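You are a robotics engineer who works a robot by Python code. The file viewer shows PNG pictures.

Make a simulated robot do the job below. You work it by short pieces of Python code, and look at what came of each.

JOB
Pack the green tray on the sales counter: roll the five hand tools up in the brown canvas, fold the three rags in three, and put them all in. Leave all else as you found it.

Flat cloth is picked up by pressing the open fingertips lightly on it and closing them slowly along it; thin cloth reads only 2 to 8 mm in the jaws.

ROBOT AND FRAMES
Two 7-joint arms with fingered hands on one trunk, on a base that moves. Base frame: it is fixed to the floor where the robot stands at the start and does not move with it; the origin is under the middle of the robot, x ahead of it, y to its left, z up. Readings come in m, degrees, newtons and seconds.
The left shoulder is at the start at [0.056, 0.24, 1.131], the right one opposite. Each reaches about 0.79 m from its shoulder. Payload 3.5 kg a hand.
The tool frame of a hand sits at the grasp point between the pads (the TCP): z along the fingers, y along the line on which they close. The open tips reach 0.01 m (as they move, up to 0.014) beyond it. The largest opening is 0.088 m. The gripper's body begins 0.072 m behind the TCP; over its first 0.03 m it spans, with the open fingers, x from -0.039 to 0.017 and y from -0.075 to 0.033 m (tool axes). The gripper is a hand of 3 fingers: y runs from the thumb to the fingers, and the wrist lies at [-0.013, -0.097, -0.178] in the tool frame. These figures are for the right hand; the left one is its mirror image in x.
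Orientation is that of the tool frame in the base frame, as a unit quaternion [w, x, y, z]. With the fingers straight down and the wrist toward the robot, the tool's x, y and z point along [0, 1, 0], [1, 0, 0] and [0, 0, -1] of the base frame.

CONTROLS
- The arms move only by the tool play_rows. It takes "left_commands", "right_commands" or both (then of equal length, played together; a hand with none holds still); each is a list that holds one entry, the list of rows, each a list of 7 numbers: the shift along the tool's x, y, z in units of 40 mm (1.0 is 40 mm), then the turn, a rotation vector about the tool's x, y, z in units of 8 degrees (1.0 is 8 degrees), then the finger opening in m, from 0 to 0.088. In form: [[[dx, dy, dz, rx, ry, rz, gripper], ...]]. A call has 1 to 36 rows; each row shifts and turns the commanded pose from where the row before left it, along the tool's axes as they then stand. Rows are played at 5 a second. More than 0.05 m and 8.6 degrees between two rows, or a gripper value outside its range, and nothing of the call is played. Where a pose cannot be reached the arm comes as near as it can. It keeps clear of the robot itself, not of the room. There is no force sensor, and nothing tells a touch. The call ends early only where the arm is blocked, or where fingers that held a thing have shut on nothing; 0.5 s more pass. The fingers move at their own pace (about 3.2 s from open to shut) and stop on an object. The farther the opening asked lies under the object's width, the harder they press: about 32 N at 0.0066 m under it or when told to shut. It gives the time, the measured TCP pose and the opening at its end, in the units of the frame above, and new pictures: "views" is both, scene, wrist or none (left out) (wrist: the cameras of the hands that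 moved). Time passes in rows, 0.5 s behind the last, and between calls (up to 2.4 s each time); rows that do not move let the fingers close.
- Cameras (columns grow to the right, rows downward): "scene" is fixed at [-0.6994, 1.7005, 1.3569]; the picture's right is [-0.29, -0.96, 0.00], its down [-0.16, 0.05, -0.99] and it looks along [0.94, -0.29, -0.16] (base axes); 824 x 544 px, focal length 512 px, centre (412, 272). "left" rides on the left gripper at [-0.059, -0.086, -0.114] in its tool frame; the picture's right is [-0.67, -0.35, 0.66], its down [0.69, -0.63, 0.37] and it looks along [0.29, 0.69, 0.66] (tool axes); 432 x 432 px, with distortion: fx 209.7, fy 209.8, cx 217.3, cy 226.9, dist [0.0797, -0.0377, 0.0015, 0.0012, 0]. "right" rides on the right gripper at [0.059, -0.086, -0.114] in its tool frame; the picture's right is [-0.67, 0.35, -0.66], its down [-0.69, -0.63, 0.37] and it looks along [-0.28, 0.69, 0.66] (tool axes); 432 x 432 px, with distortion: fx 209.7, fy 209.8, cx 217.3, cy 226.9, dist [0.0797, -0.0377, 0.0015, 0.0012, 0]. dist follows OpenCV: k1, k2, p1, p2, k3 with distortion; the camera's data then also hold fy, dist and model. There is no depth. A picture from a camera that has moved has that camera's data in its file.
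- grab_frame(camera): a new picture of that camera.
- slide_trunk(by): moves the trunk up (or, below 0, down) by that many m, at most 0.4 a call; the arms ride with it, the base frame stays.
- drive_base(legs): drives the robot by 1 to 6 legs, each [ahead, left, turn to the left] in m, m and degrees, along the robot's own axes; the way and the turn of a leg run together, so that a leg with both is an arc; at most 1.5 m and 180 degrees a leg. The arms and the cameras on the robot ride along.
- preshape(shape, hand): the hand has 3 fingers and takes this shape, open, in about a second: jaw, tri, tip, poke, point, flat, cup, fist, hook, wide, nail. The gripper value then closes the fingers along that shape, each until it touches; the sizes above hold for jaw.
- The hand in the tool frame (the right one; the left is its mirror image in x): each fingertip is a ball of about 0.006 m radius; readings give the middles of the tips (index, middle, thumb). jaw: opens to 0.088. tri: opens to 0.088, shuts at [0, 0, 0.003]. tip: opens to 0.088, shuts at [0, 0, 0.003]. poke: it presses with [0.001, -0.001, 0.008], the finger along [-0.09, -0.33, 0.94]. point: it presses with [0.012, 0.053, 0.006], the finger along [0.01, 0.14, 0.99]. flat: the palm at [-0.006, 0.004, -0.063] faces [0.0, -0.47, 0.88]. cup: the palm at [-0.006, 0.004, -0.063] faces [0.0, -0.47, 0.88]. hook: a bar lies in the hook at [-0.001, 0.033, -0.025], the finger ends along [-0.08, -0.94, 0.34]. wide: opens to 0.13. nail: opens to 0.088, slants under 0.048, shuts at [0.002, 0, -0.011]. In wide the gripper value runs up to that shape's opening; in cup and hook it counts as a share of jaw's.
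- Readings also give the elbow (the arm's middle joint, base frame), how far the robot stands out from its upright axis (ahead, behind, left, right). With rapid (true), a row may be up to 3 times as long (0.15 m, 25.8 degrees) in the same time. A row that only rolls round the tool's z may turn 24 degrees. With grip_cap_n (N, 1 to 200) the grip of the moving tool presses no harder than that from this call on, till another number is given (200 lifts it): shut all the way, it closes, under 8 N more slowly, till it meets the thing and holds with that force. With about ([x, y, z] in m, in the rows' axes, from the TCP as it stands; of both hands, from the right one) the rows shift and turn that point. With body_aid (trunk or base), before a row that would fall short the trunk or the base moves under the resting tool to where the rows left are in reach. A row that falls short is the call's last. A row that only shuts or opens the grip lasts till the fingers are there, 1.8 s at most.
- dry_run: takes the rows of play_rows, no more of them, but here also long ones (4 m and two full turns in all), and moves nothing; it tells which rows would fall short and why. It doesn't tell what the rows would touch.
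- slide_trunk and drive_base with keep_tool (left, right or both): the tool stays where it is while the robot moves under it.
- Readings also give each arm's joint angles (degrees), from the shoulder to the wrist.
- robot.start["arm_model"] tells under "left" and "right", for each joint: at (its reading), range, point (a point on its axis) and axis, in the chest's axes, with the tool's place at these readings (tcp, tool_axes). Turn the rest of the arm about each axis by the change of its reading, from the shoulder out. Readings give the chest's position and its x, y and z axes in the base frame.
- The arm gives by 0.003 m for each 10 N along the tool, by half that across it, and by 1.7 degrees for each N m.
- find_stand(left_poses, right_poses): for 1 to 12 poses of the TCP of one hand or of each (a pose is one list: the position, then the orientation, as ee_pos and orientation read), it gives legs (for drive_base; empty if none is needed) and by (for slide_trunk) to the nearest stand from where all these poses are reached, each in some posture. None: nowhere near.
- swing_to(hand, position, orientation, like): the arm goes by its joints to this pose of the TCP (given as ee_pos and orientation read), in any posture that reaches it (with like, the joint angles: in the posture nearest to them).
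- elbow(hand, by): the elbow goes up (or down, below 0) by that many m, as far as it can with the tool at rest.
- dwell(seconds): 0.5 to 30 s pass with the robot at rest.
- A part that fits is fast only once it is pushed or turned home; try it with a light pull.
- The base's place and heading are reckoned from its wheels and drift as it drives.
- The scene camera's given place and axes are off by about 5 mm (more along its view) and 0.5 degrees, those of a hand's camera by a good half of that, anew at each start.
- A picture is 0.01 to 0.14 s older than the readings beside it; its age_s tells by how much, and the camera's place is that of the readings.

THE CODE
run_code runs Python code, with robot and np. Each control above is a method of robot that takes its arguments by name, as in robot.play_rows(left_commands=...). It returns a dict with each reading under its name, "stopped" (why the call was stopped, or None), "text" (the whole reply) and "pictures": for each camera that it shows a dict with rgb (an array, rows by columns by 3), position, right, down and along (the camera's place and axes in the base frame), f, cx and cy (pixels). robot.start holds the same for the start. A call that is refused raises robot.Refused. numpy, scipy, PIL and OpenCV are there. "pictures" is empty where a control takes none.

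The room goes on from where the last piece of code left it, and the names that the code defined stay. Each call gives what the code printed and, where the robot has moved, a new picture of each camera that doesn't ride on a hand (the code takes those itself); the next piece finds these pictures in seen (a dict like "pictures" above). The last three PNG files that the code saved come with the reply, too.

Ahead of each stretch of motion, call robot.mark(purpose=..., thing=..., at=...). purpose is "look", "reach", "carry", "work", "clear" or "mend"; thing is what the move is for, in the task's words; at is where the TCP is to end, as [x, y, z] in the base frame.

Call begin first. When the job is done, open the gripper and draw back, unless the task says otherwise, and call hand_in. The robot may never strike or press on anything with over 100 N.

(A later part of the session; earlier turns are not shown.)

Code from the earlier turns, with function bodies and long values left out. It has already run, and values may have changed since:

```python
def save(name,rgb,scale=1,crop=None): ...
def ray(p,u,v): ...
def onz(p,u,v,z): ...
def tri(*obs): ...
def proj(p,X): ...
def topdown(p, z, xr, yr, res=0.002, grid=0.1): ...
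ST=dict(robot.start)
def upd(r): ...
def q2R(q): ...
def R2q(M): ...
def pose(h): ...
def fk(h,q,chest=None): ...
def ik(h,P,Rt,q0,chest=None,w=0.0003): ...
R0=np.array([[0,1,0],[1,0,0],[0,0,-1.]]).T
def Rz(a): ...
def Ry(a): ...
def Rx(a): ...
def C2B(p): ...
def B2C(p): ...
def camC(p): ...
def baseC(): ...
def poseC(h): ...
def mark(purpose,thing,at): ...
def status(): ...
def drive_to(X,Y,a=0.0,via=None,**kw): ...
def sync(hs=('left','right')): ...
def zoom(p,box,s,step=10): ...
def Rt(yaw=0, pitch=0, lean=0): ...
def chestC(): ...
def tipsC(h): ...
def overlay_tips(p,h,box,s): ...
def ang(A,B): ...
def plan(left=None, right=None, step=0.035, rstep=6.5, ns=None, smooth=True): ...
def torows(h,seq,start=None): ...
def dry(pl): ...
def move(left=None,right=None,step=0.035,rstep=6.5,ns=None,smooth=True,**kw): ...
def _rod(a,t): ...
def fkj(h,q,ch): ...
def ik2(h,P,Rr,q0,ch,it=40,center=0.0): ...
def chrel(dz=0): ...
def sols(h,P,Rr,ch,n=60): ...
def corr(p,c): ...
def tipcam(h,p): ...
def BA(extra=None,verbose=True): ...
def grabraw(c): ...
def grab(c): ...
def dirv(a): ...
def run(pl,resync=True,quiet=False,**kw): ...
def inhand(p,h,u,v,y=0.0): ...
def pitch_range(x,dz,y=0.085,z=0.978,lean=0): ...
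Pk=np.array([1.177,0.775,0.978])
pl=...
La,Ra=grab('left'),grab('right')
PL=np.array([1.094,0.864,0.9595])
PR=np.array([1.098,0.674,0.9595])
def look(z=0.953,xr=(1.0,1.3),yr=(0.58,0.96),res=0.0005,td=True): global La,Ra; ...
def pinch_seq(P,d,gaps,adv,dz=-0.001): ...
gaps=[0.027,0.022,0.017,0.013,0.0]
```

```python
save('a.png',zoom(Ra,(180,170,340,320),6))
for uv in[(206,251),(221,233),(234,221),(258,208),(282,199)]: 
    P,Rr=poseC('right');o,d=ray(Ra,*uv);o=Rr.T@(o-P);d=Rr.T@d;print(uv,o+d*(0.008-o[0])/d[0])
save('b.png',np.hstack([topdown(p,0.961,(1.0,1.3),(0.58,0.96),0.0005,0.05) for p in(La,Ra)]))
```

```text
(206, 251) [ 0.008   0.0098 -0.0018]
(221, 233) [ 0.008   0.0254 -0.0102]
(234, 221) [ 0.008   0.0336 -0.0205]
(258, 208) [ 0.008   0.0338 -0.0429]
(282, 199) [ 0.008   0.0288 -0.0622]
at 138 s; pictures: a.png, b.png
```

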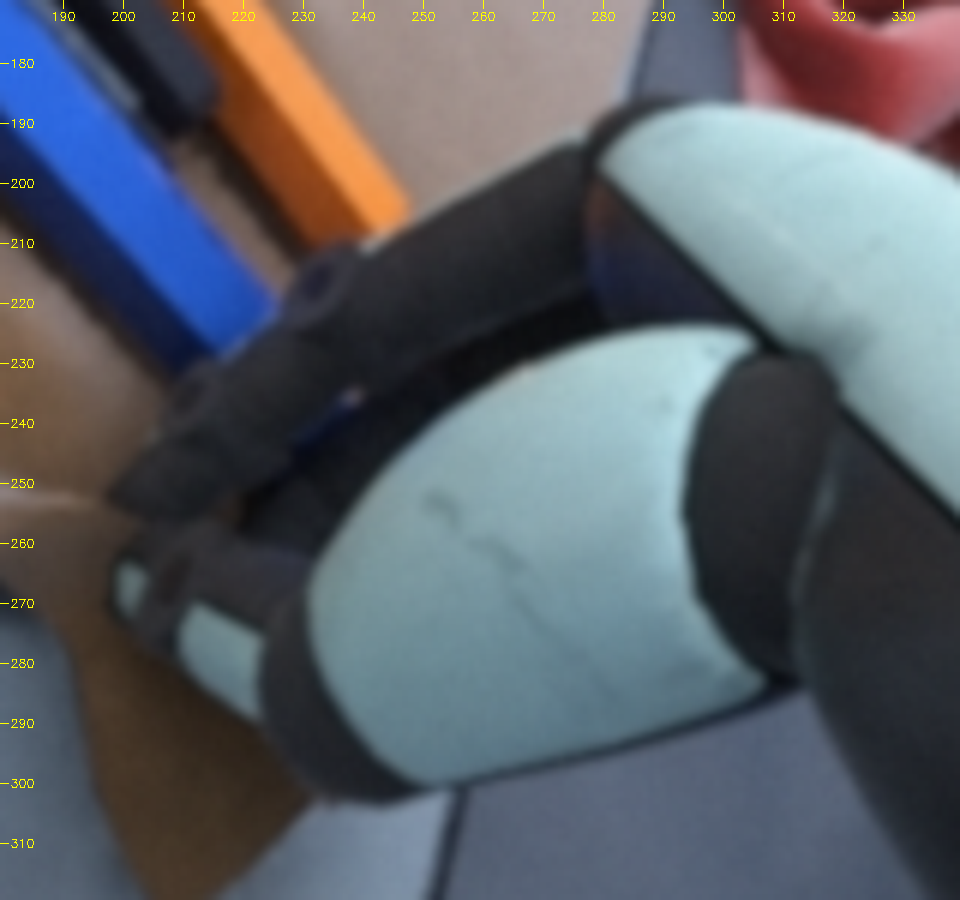

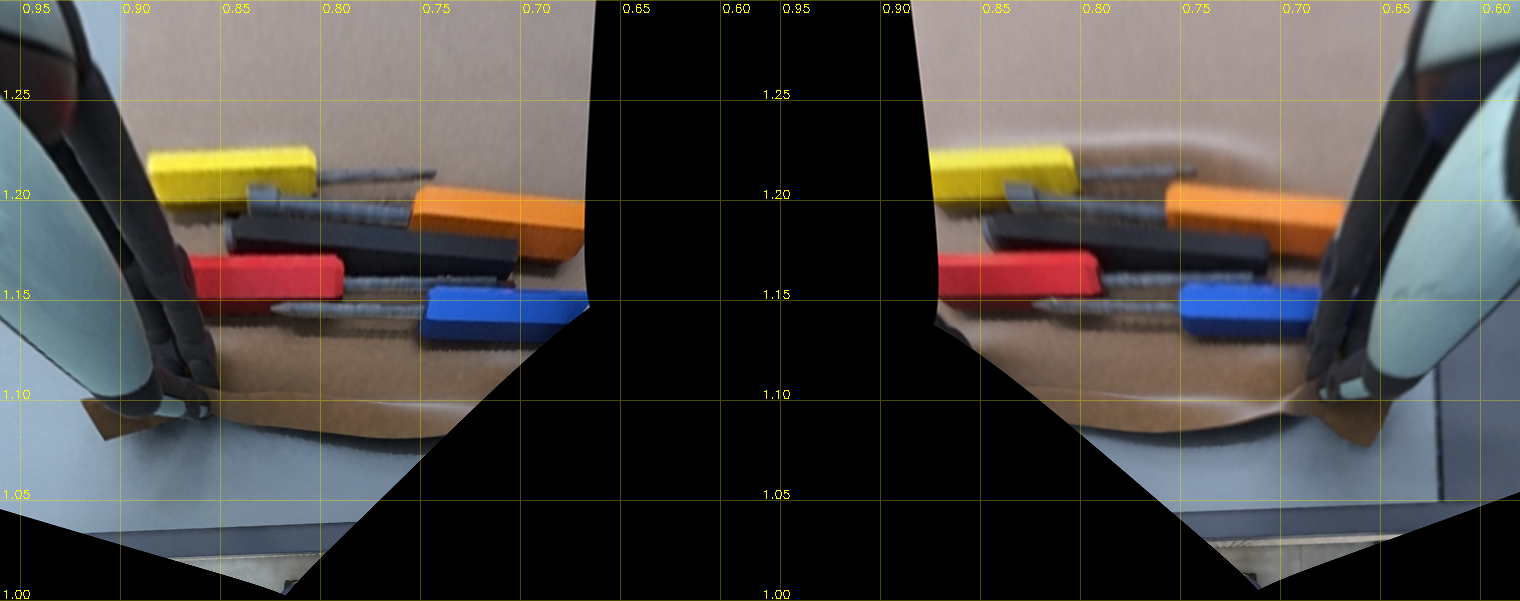

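```python
YL,YR=0.864,0.674
def both(keys,dxr=0.004,yl=None,yr=None,lean=0):
    # keys: (X,z,pitch,gap)
    l=[([x,YL if yl is None else yl,z],Rt(2,p,-lean),g) for x,z,p,g in keys];r=[([x+dxr,YR if yr is None else yr,z],Rt(2,p,lean),g) for x,z,p,g in keys]
    return dict(left=l,right=r)
mark('work','brown canvas',[1.2,0.674,1.02])
pl=plan(**both([(1.106,0.975,0,0.0),(1.128,1.002,5,0.0),(1.165,1.026,12,0.0),(1.20,1.02,18,0.0)]),ns=[2,3,4,3])
dry(pl);run(pl)
look(0.961)
```

```text
dry 12 rows: every row is in reach
left fingertips at the last pose, as now bent (base frame): [[1.103, 0.989, 1.014], [1.099, 1.002, 1.016], [1.093, 0.992, 1.021]]
right fingertips at the last pose, as now bent (base frame): [[1.126, 0.811, 1.015], [1.127, 0.797, 1.016], [1.119, 0.807, 1.021]]
left [1.1992 0.864  1.0201] err mm [-0.8 -0.   0.1] deg 0.3 gap 0.0051 q [ 62.  38. -68.  92.  81. -94.  97.] elb [1.01 1.12 1.25]
right [1.2035 0.6746 1.0207] err mm [-0.5  0.6  0.7] deg 0.2 gap 0.0018 q [ 80.  40. -92.  91.  86. -72.  94.] elb [1.03 0.43 1.33]
at 142 s; pictures: scene, c.png, b.png
```

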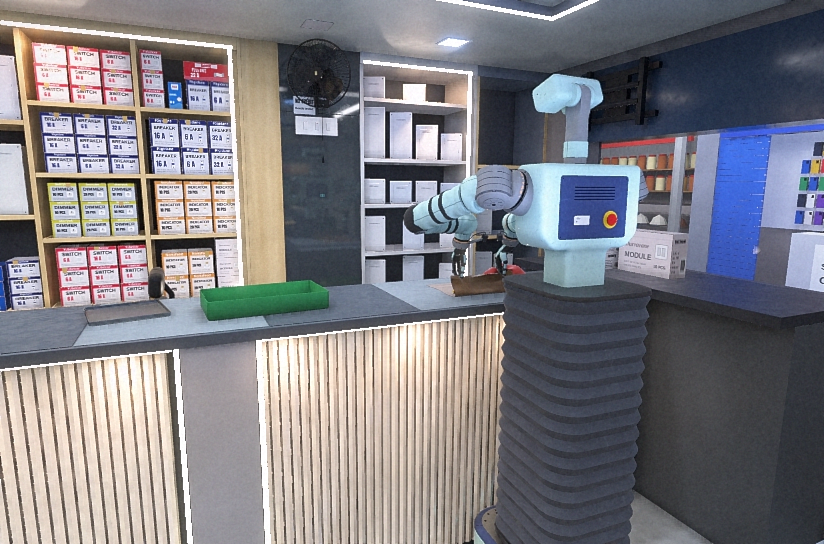

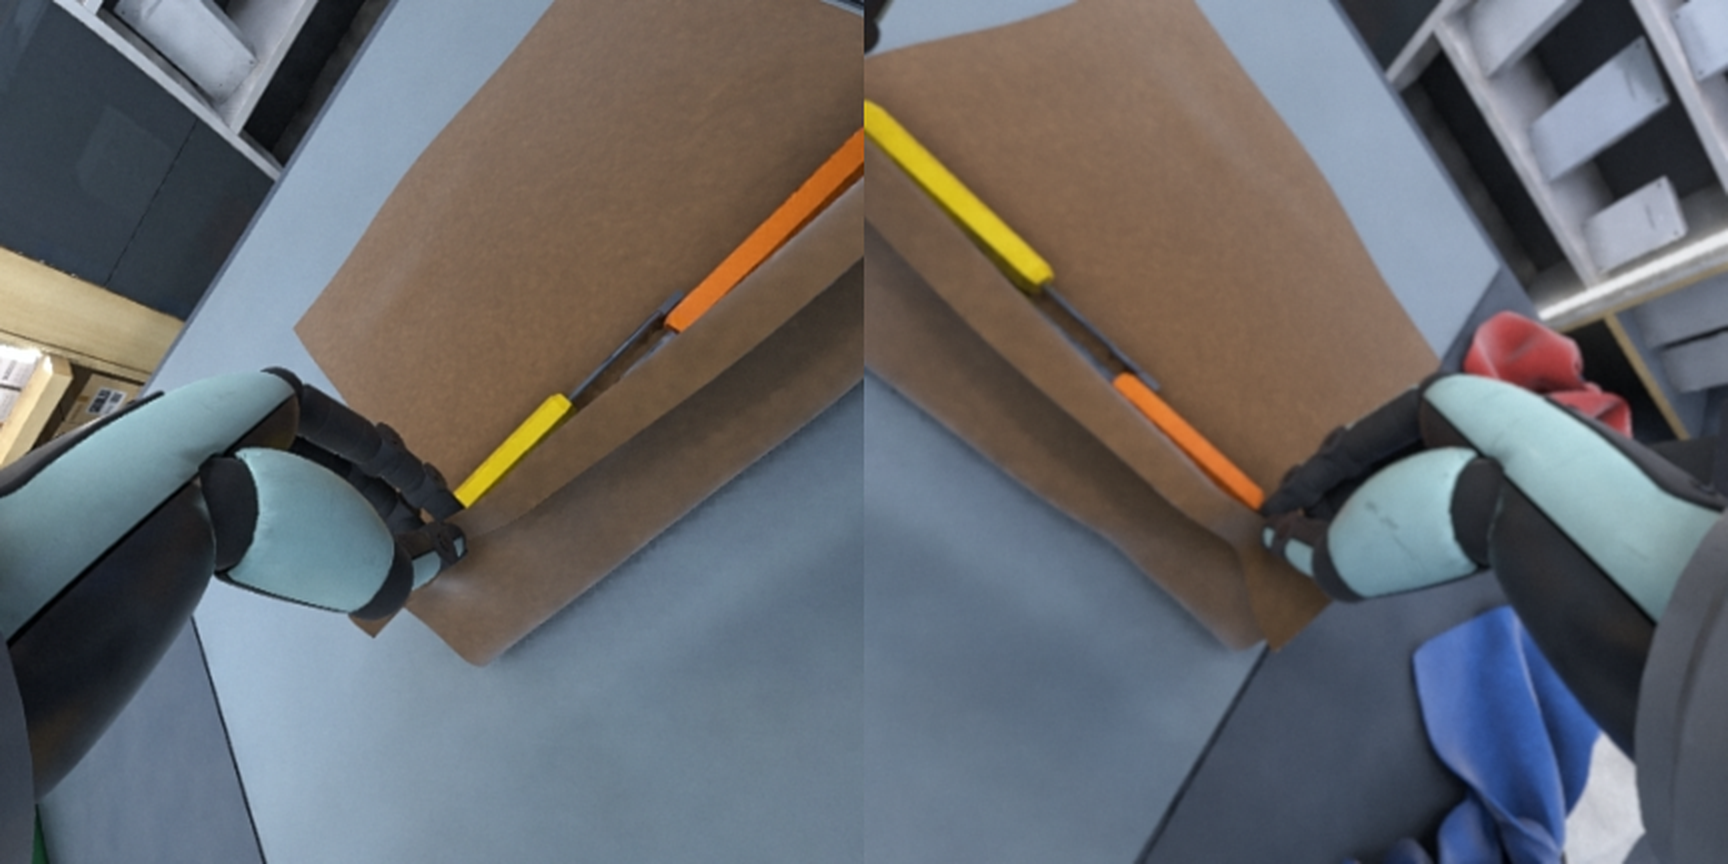

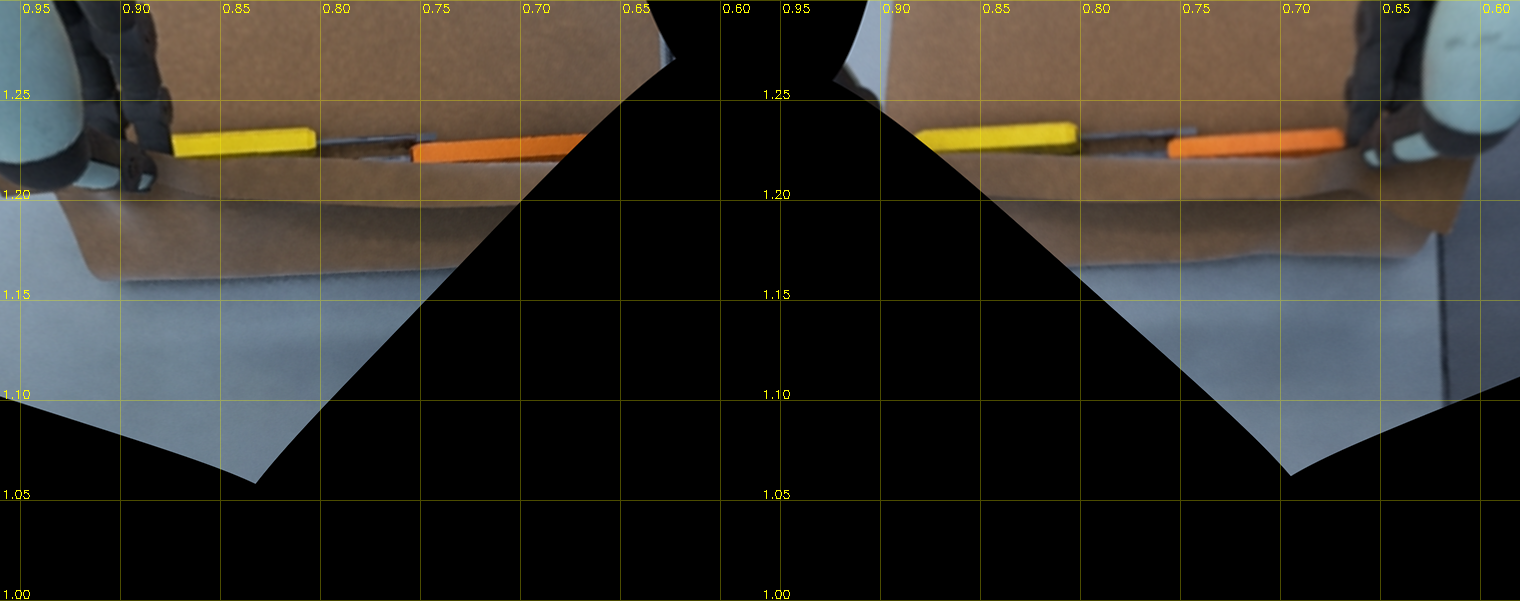

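```python
mark('work','brown canvas',[1.26,0.674,0.98])
pl=plan(**both([(1.232,1.006,22,0.0),(1.256,0.984,25,0.0)]),ns=[4,4])
dry(pl);run(pl)
look(0.965,(1.1,1.45))
```

```text
dry 8 rows: every row is in reach
left fingertips at the last pose, as now bent (base frame): [[1.158, 0.995, 0.978], [1.154, 1.009, 0.98], [1.149, 0.998, 0.985]]
right fingertips at the last pose, as now bent (base frame): [[1.181, 0.817, 0.977], [1.181, 0.803, 0.98], [1.176, 0.813, 0.984]]
left [1.2557 0.8637 0.984 ] err mm [-0.3 -0.3 -0. ] deg 0.2 gap 0.0051 q [ 64.  26. -66.  63.  86. -88.  76.] elb [1.02 1.06 1.24]
right [1.2603 0.6745 0.9845] err mm [0.3 0.5 0.5] deg 0.3 gap 0.0018 q [ 76.  27. -88.  60. 100. -72.  69.] elb [1.04 0.48 1.29]
at 144 s; pictures: scene, c.png, b.png
```

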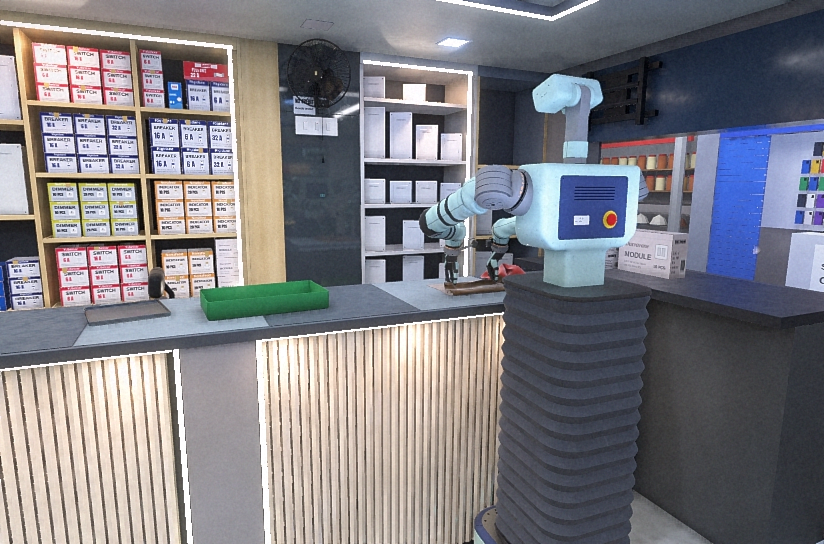

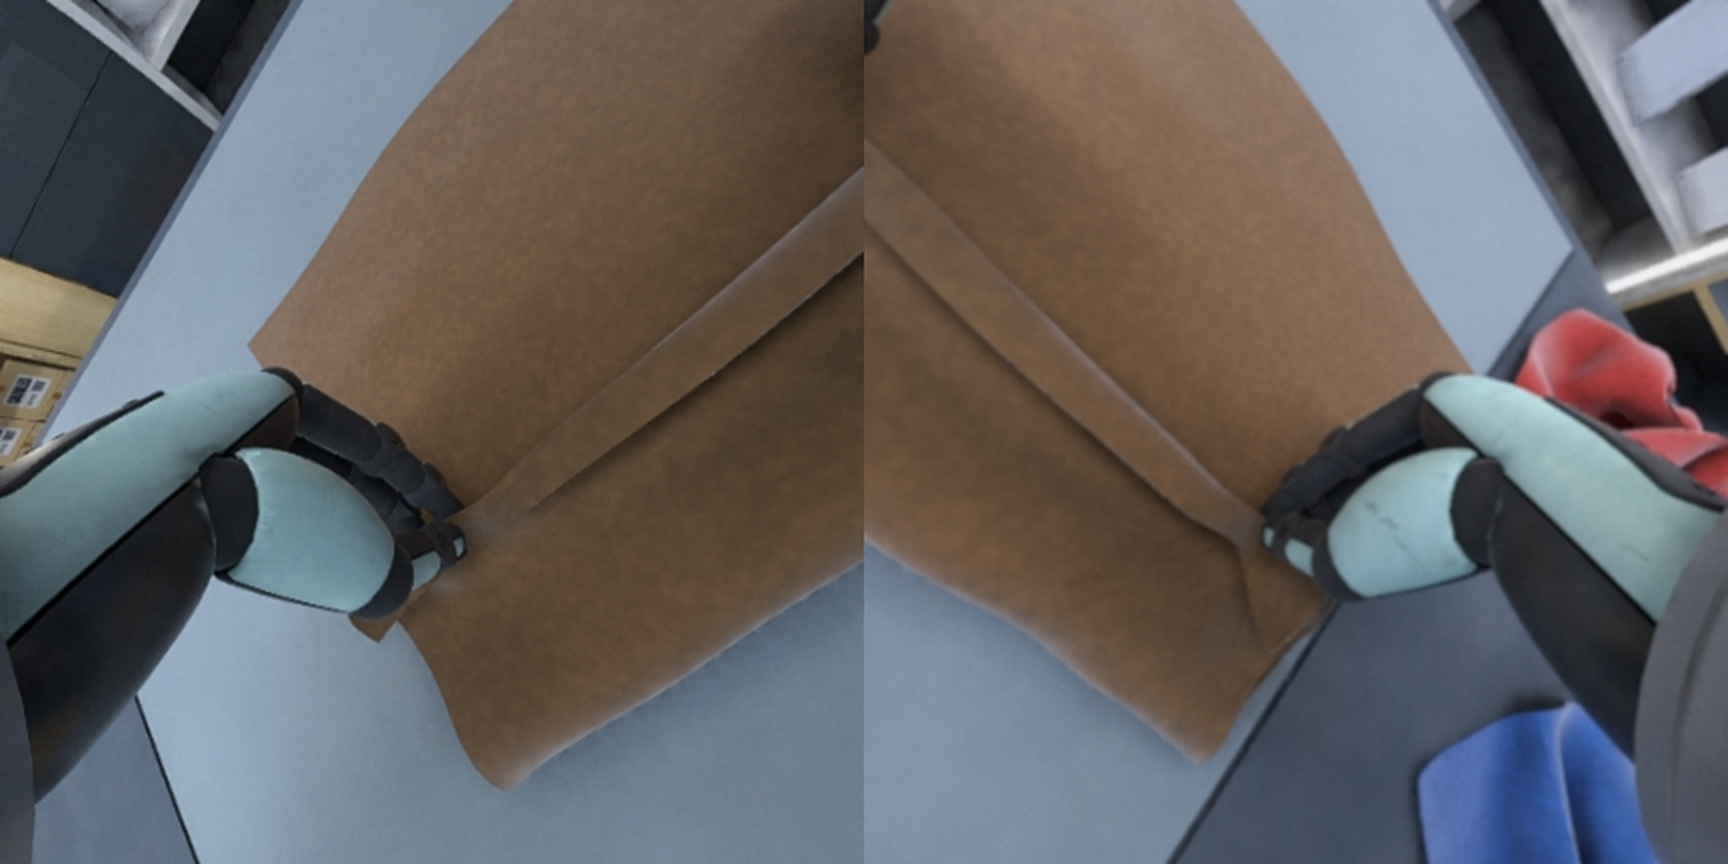

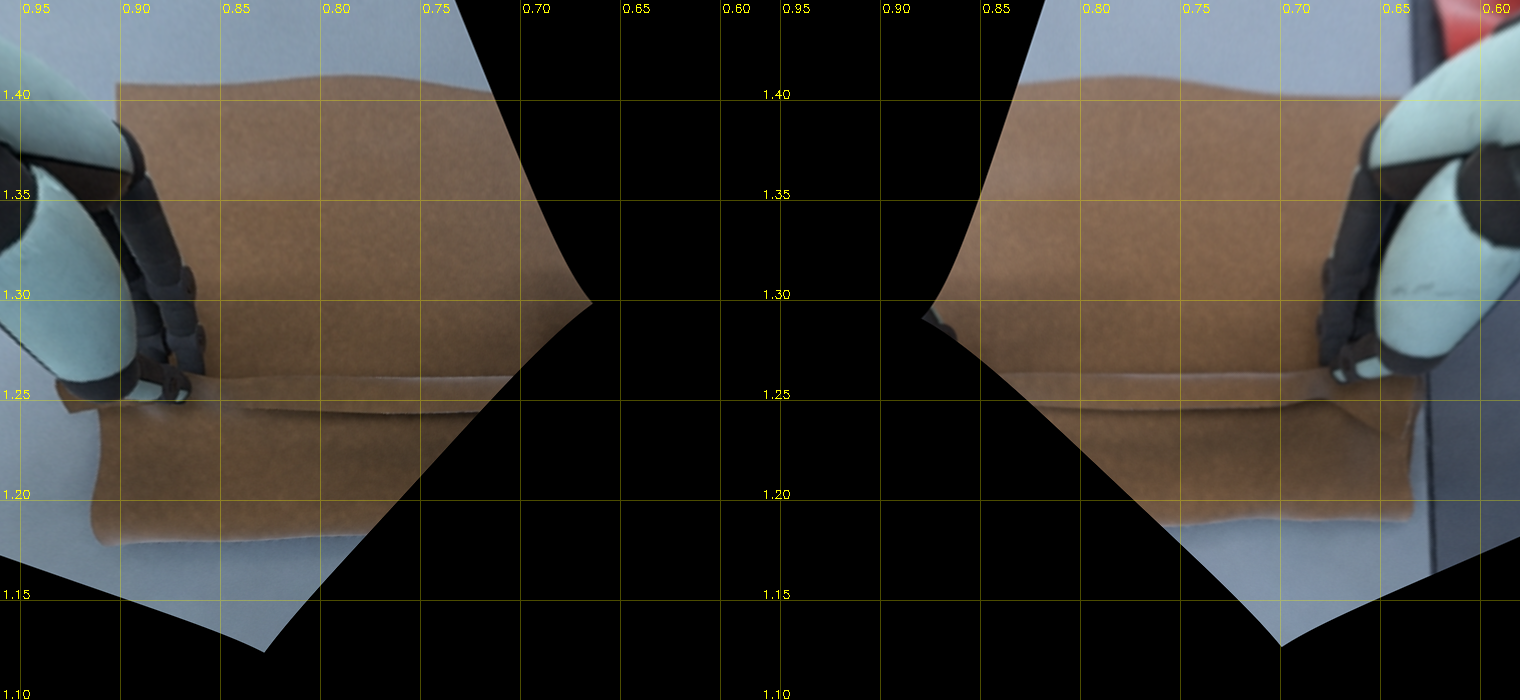

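```python
mark('clear','brown canvas',[1.26,0.674,1.03])
move(**both([(1.258,0.979,20,0.0),(1.258,0.980,18,0.035),(1.258,0.984,14,0.035),(1.255,1.03,5,0.035)]),ns=[2,3,3,4])
look(0.965,(1.1,1.45))
```

```text
left [1.2546 0.8635 1.0302] err mm [-0.4 -0.5  0.2] deg 0.1 gap 0.0357 q [ 62.  36. -67.  88.  66. -87.  95.] elb [1.01 1.11 1.25]
right [1.2586 0.6739 1.0308] err mm [-0.4 -0.1  0.8] deg 0.3 gap 0.0351 q [ 80.  39. -92.  88.  71. -66.  98.] elb [1.04 0.43 1.33]
at 147 s; pictures: scene, c.png, b.png
```

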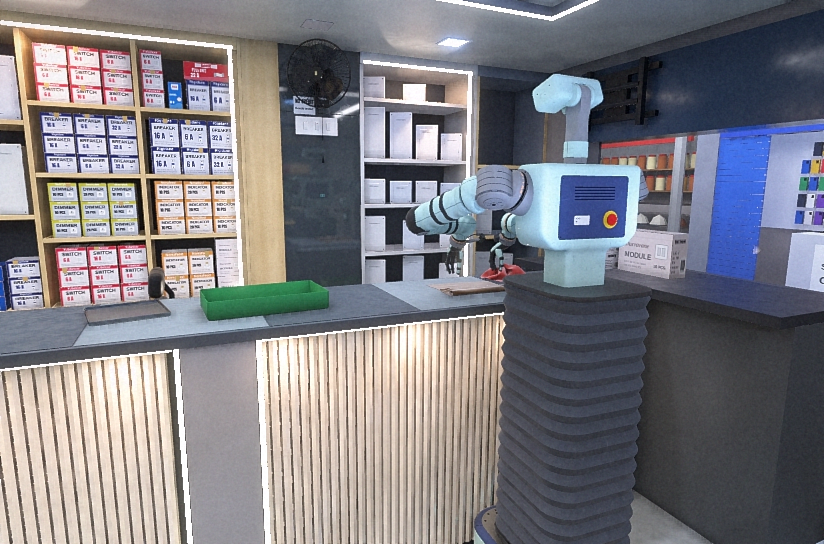

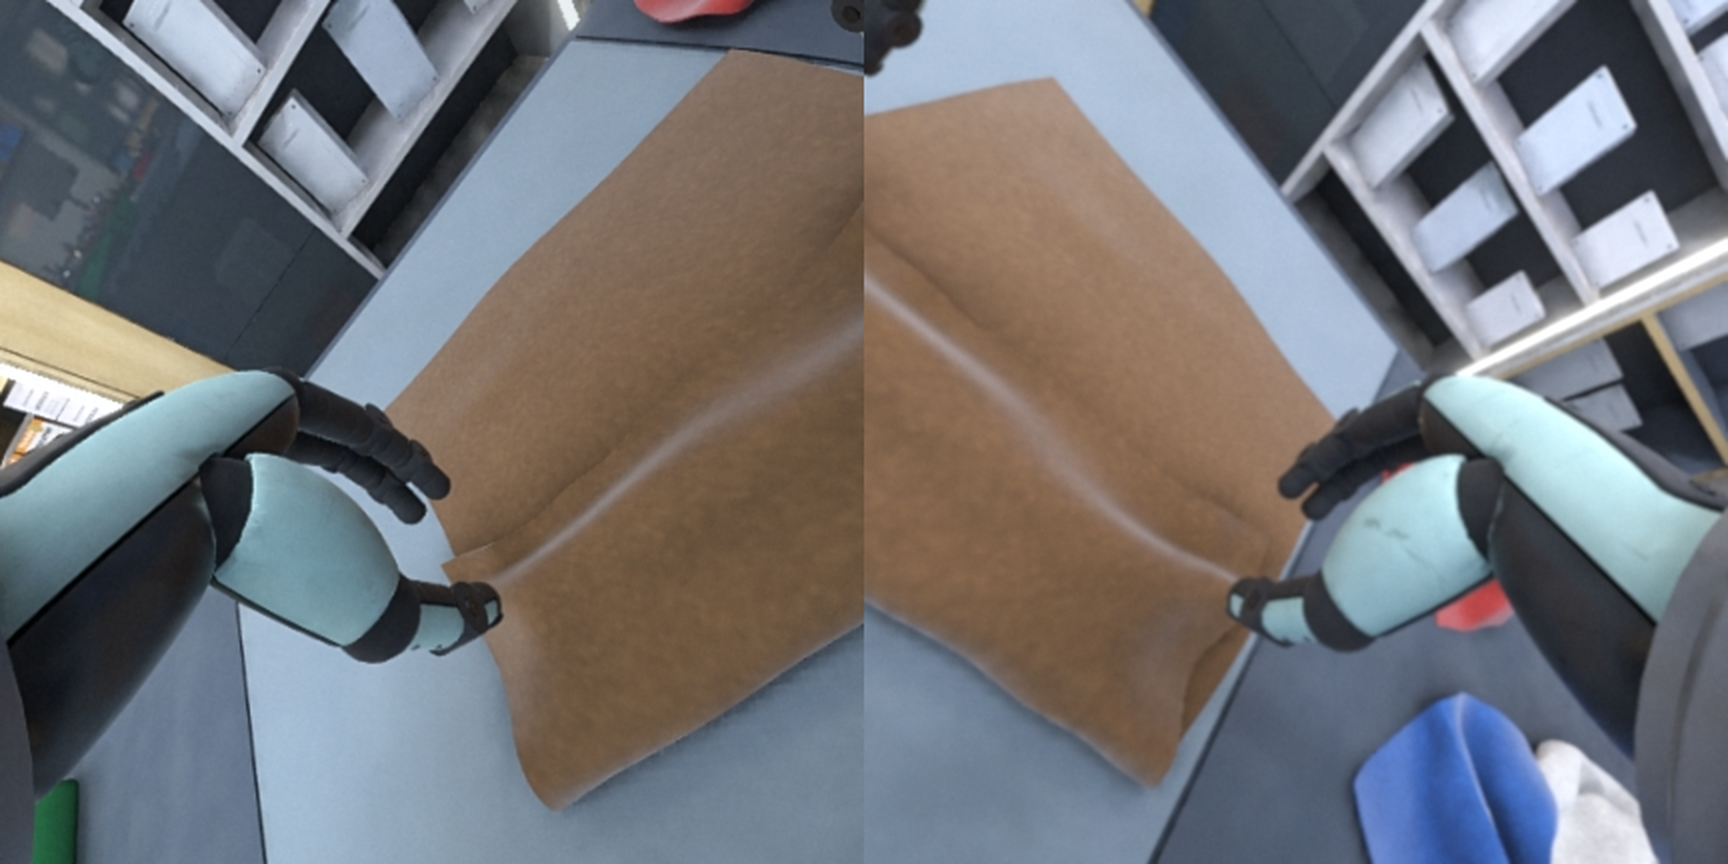

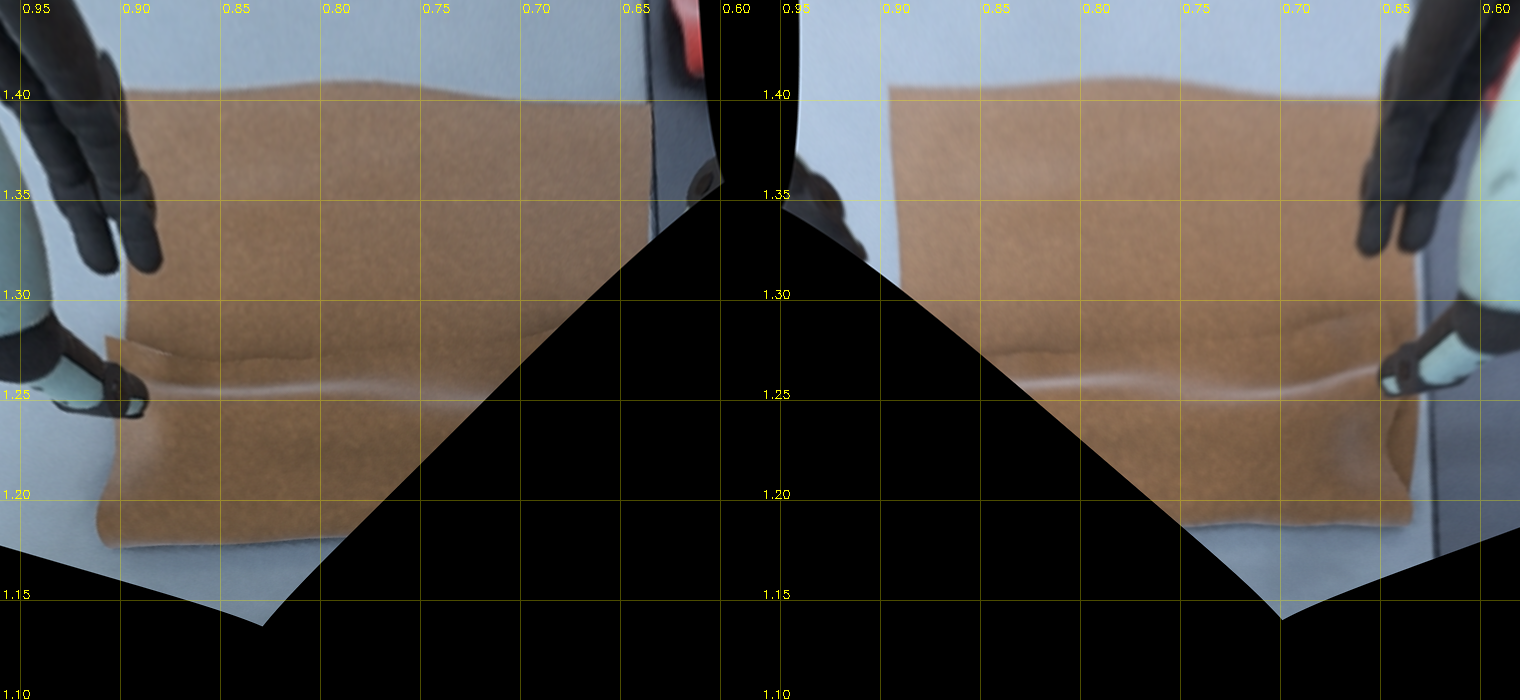

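```python
YL,YR=0.843,0.695
def RR(h,p,lean=10,yaw=2):
    s=1 if h=='left' else -1
    return Rz(yaw)@Ry(p)@Rx(-s*lean)@R0
print(RR('left',0)[:,2],RR('right',0)[:,2])
def both(keys,dxr=0.004,lean=10,hands=('left','right')):
    d=dict(left=[([x,YL,z],RR('left',p,lean),g) for x,z,p,g in keys],right=[([x+dxr,YR,z],RR('right',p,lean),g) for x,z,p,g in keys])
    return {h:d[h] for h in hands}
mark('reach','tools in the canvas',[1.221,YR,0.9635])
pl=plan(**both([(1.217,1.0,0,0.088),(1.217,0.985,0,0.088),(1.217,0.9635,0,0.088)]),ns=[8,3,3])
dry(pl);run(pl)
print(tipsC('left'),tipsC('right'))
look(0.965,(1.1,1.45))
```

```text
[ 0.0061 -0.1735 -0.9848] [-0.0061  0.1735 -0.9848]
dry 14 rows: every row is in reach
left fingertips at the last pose, as now bent (base frame): [[1.139, 0.972, 0.961], [1.137, 0.986, 0.959], [1.091, 0.97, 0.961]]
right fingertips at the last pose, as now bent (base frame): [[1.157, 0.836, 0.961], [1.16, 0.823, 0.959], [1.11, 0.824, 0.962]]
left [1.2165 0.8427 0.9633] err mm [-0.5 -0.3 -0.2] deg 0.1 gap 0.081 q [ 50.  36. -69.  94.  45. -73. 103.] elb [0.98 1.13 1.2 ]
right [1.2205 0.6953 0.9636] err mm [-0.5  0.3  0.1] deg 0.1 gap 0.0831 q [ 67.  39. -92.  93.  46. -59. 113.] elb [1.02 0.41 1.27]
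[[1.2671 0.839  0.9619]
 [1.2661 0.8536 0.9581]
 [1.1662 0.8423 0.9627]] [[1.2684 0.7018 0.9628]
 [1.2712 0.689  0.9589]
 [1.1706 0.6939 0.9621]]
at 151 s; pictures: scene, c.png, b.png
```

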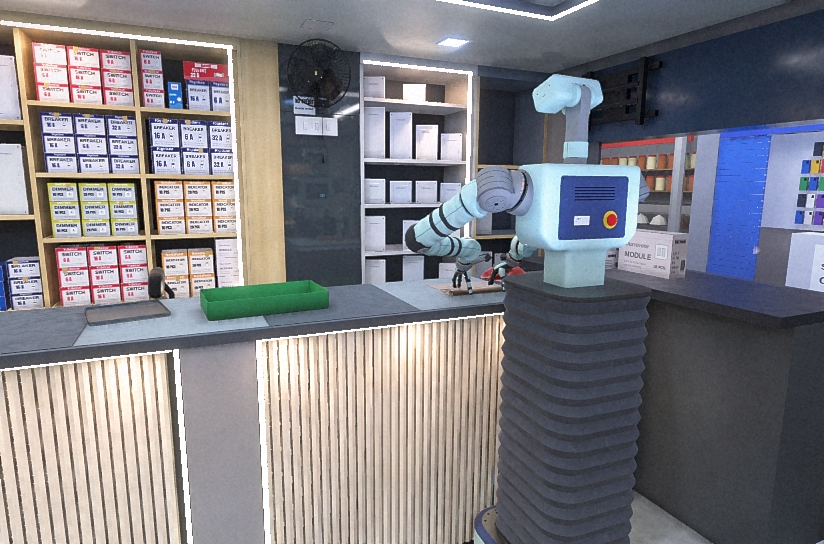

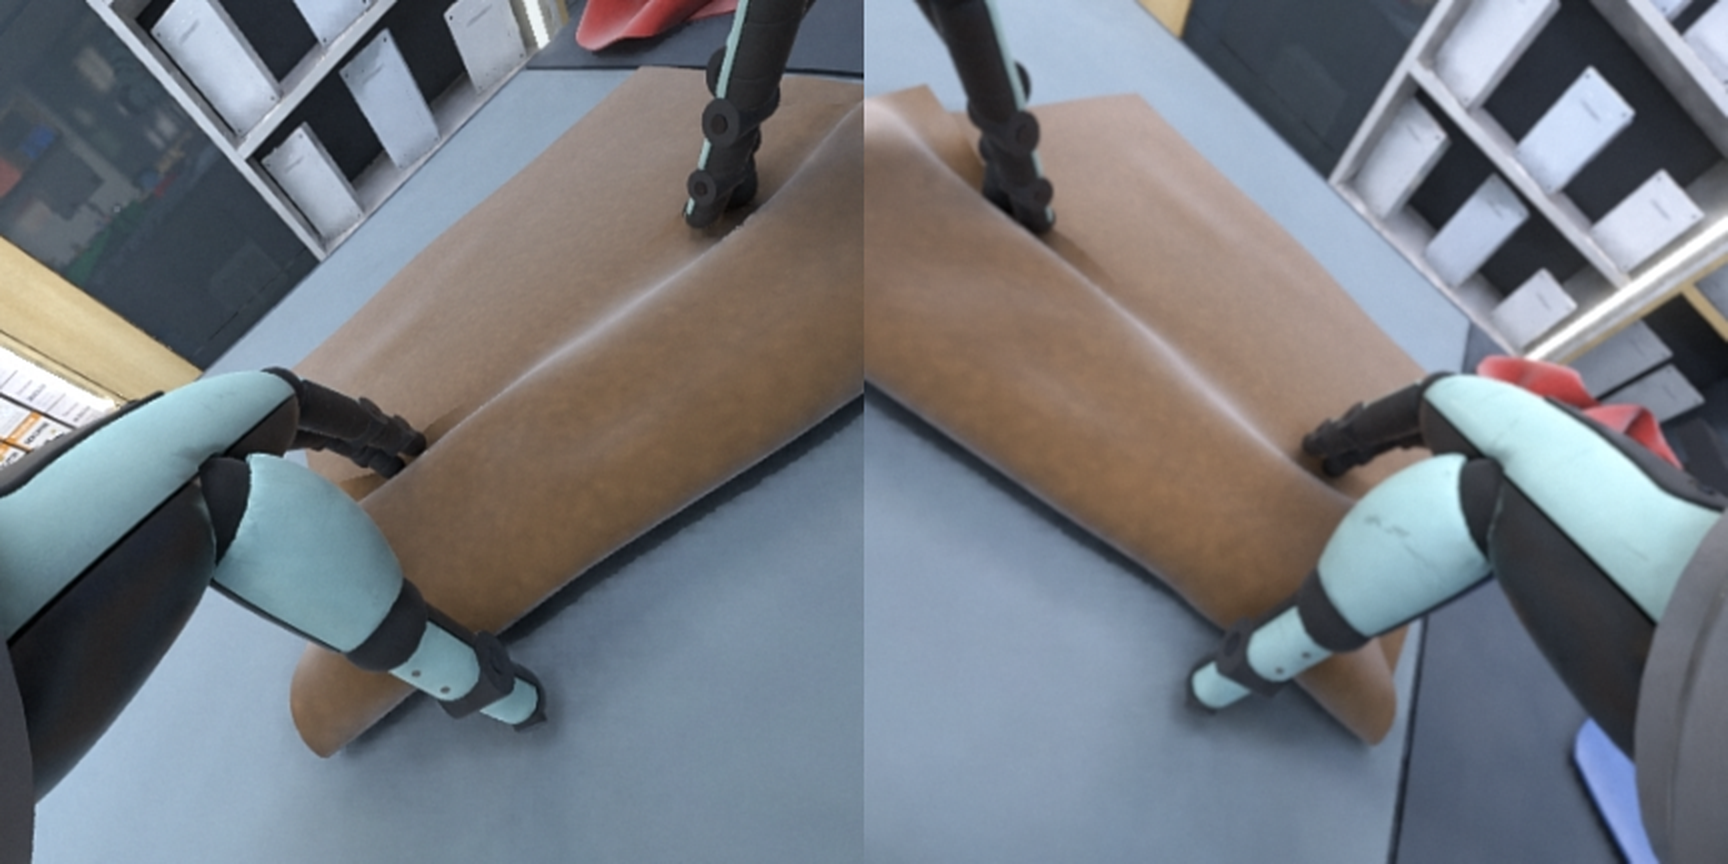

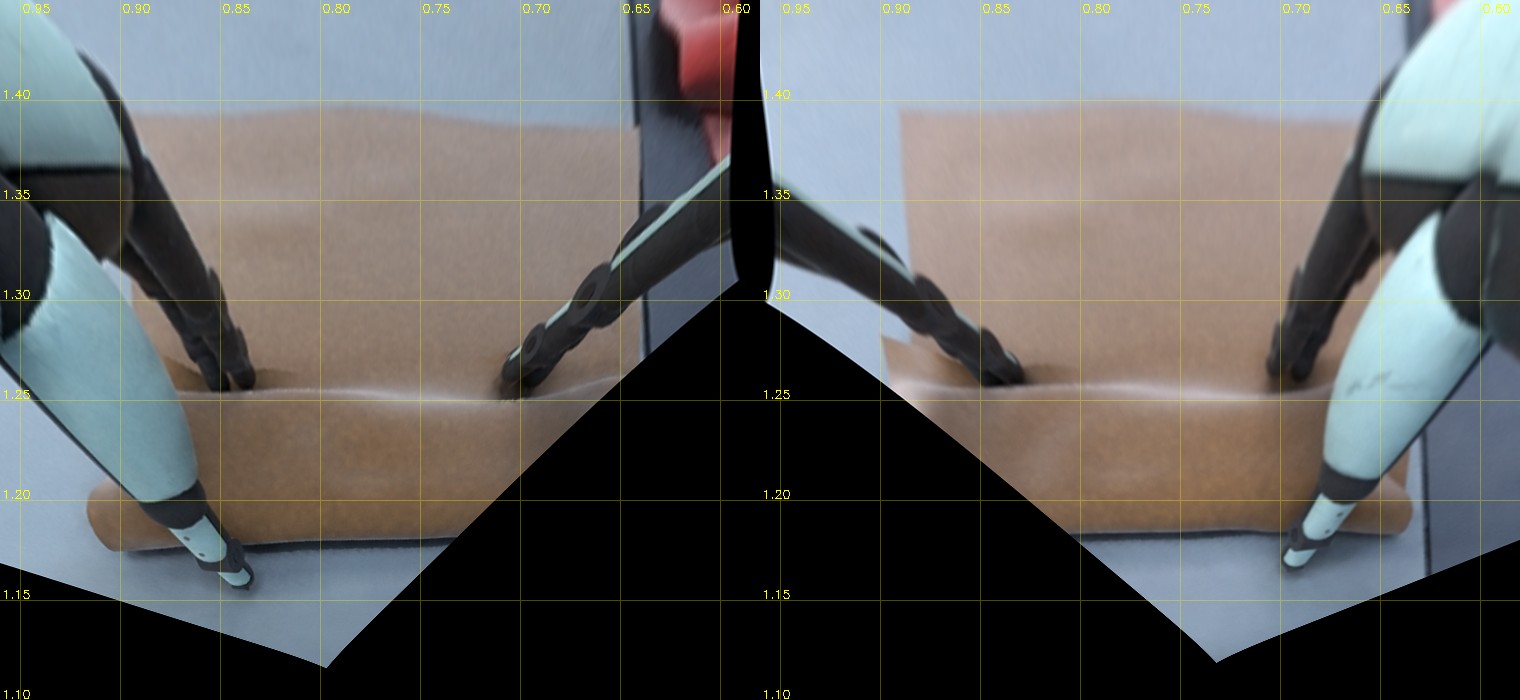

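```python
mark('work','tools in the canvas',[1.206,YR,0.9655])
move(**both([(1.217,0.9655,0,0.07),(1.212,0.9655,0,0.058),(1.207,0.9655,0,0.046),(1.203,0.9655,0,0.025),(1.203,0.9655,0,0.025)]),ns=[3,2,2,3,2],grip_cap_n=12)
print(tipsC('left'),tipsC('right'))
look(0.97,(1.1,1.45))
```

```text
left [1.2034 0.8423 0.9695] err mm [ 0.4 -0.7  4. ] deg 0.6 gap 0.033 q [ 49.  37. -69.  98.  44. -76. 105.] elb [0.97 1.13 1.19]
right [1.2065 0.6941 0.9687] err mm [-0.5 -0.9  3.2] deg 0.4 gap 0.0426 q [ 66.  40. -91.  97.  46. -62. 115.] elb [1.01 0.41 1.27]
[[1.2272 0.8381 0.9675]
 [1.2288 0.8515 0.9654]
 [1.1851 0.8407 0.9676]] [[1.2382 0.6994 0.9665]
 [1.2348 0.6851 0.964 ]
 [1.1826 0.6951 0.9667]]
at 154 s; pictures: scene, c.png, b.png
```

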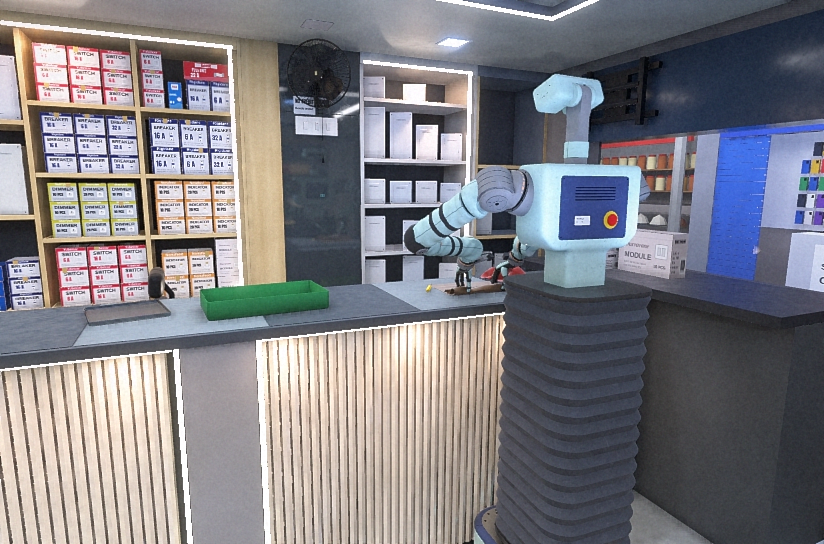

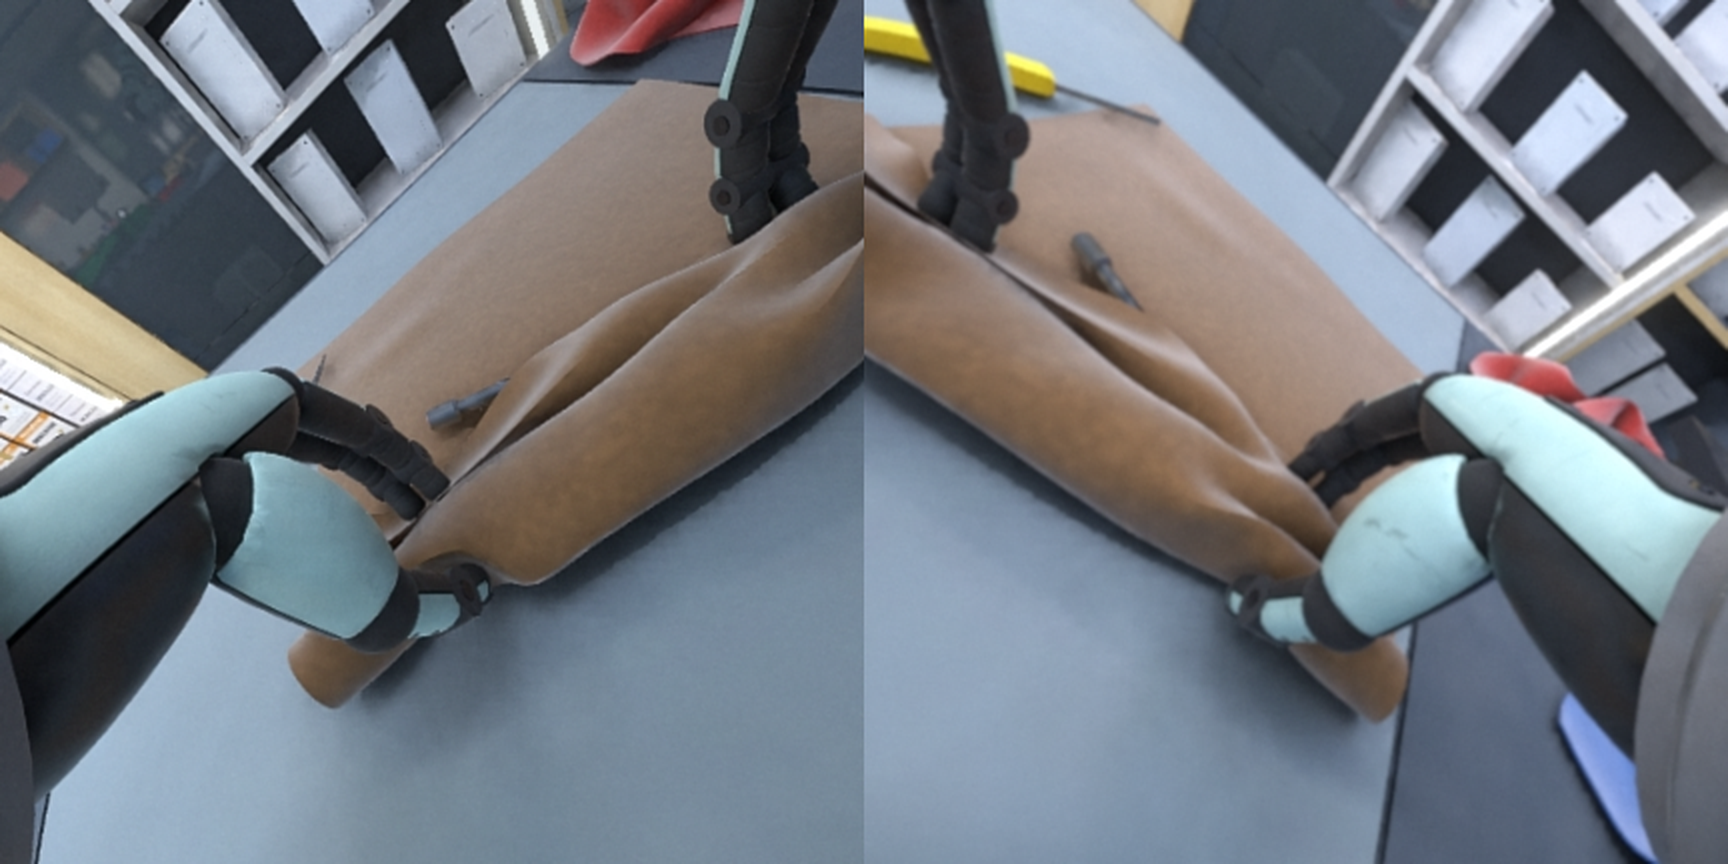

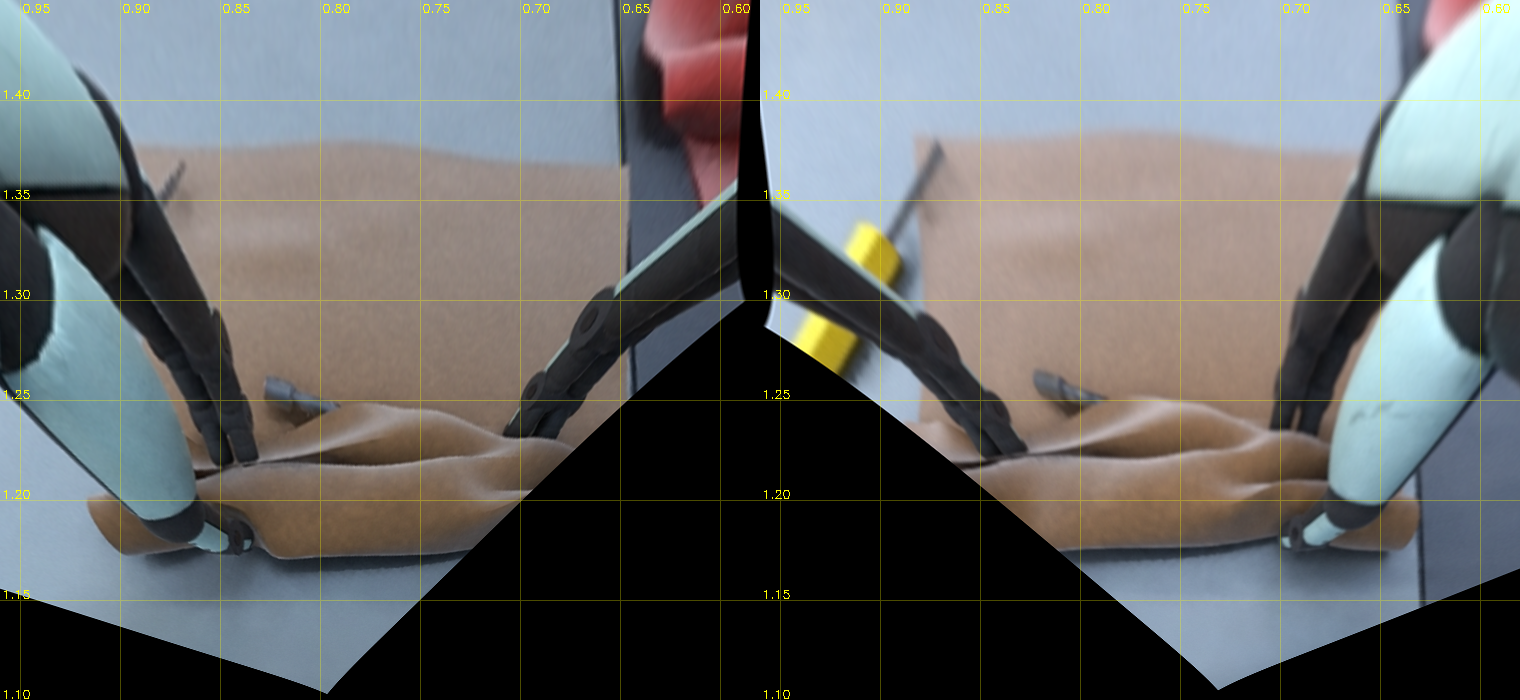

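```python
mark('mend','tools in the canvas',[1.20,YR,1.05])
l=[([1.201,YL,0.971],RR('left',0),0.046),([1.20,YL,0.995],RR('left',0),0.046),([1.22,YL+0.05,1.06],RR('left',5,3),0.046)]
r=[([1.205,YR,0.971],RR('right',0),0.056),([1.204,YR,0.995],RR('right',0),0.056),([1.20,YR-0.02,1.06],RR('right',10,3),0.056)]
move(left=l,right=r,ns=[3,3,4])
look(0.962,(1.1,1.45),(0.58,1.0))
```

```text
left [1.2195 0.8926 1.0597] err mm [-0.5 -0.4 -0.3] deg 0.2 gap 0.0459 q [ 60.  47. -65. 103.  70. -89.  99.] elb [0.99 1.16 1.26]
right [1.1998 0.675  1.0604] err mm [-0.2 -0.   0.4] deg 0.2 gap 0.0564 q [ 82.  46. -92. 102.  78. -71. 104.] elb [1.02 0.4  1.36]
at 157 s; pictures: scene, c.png, b.png
```

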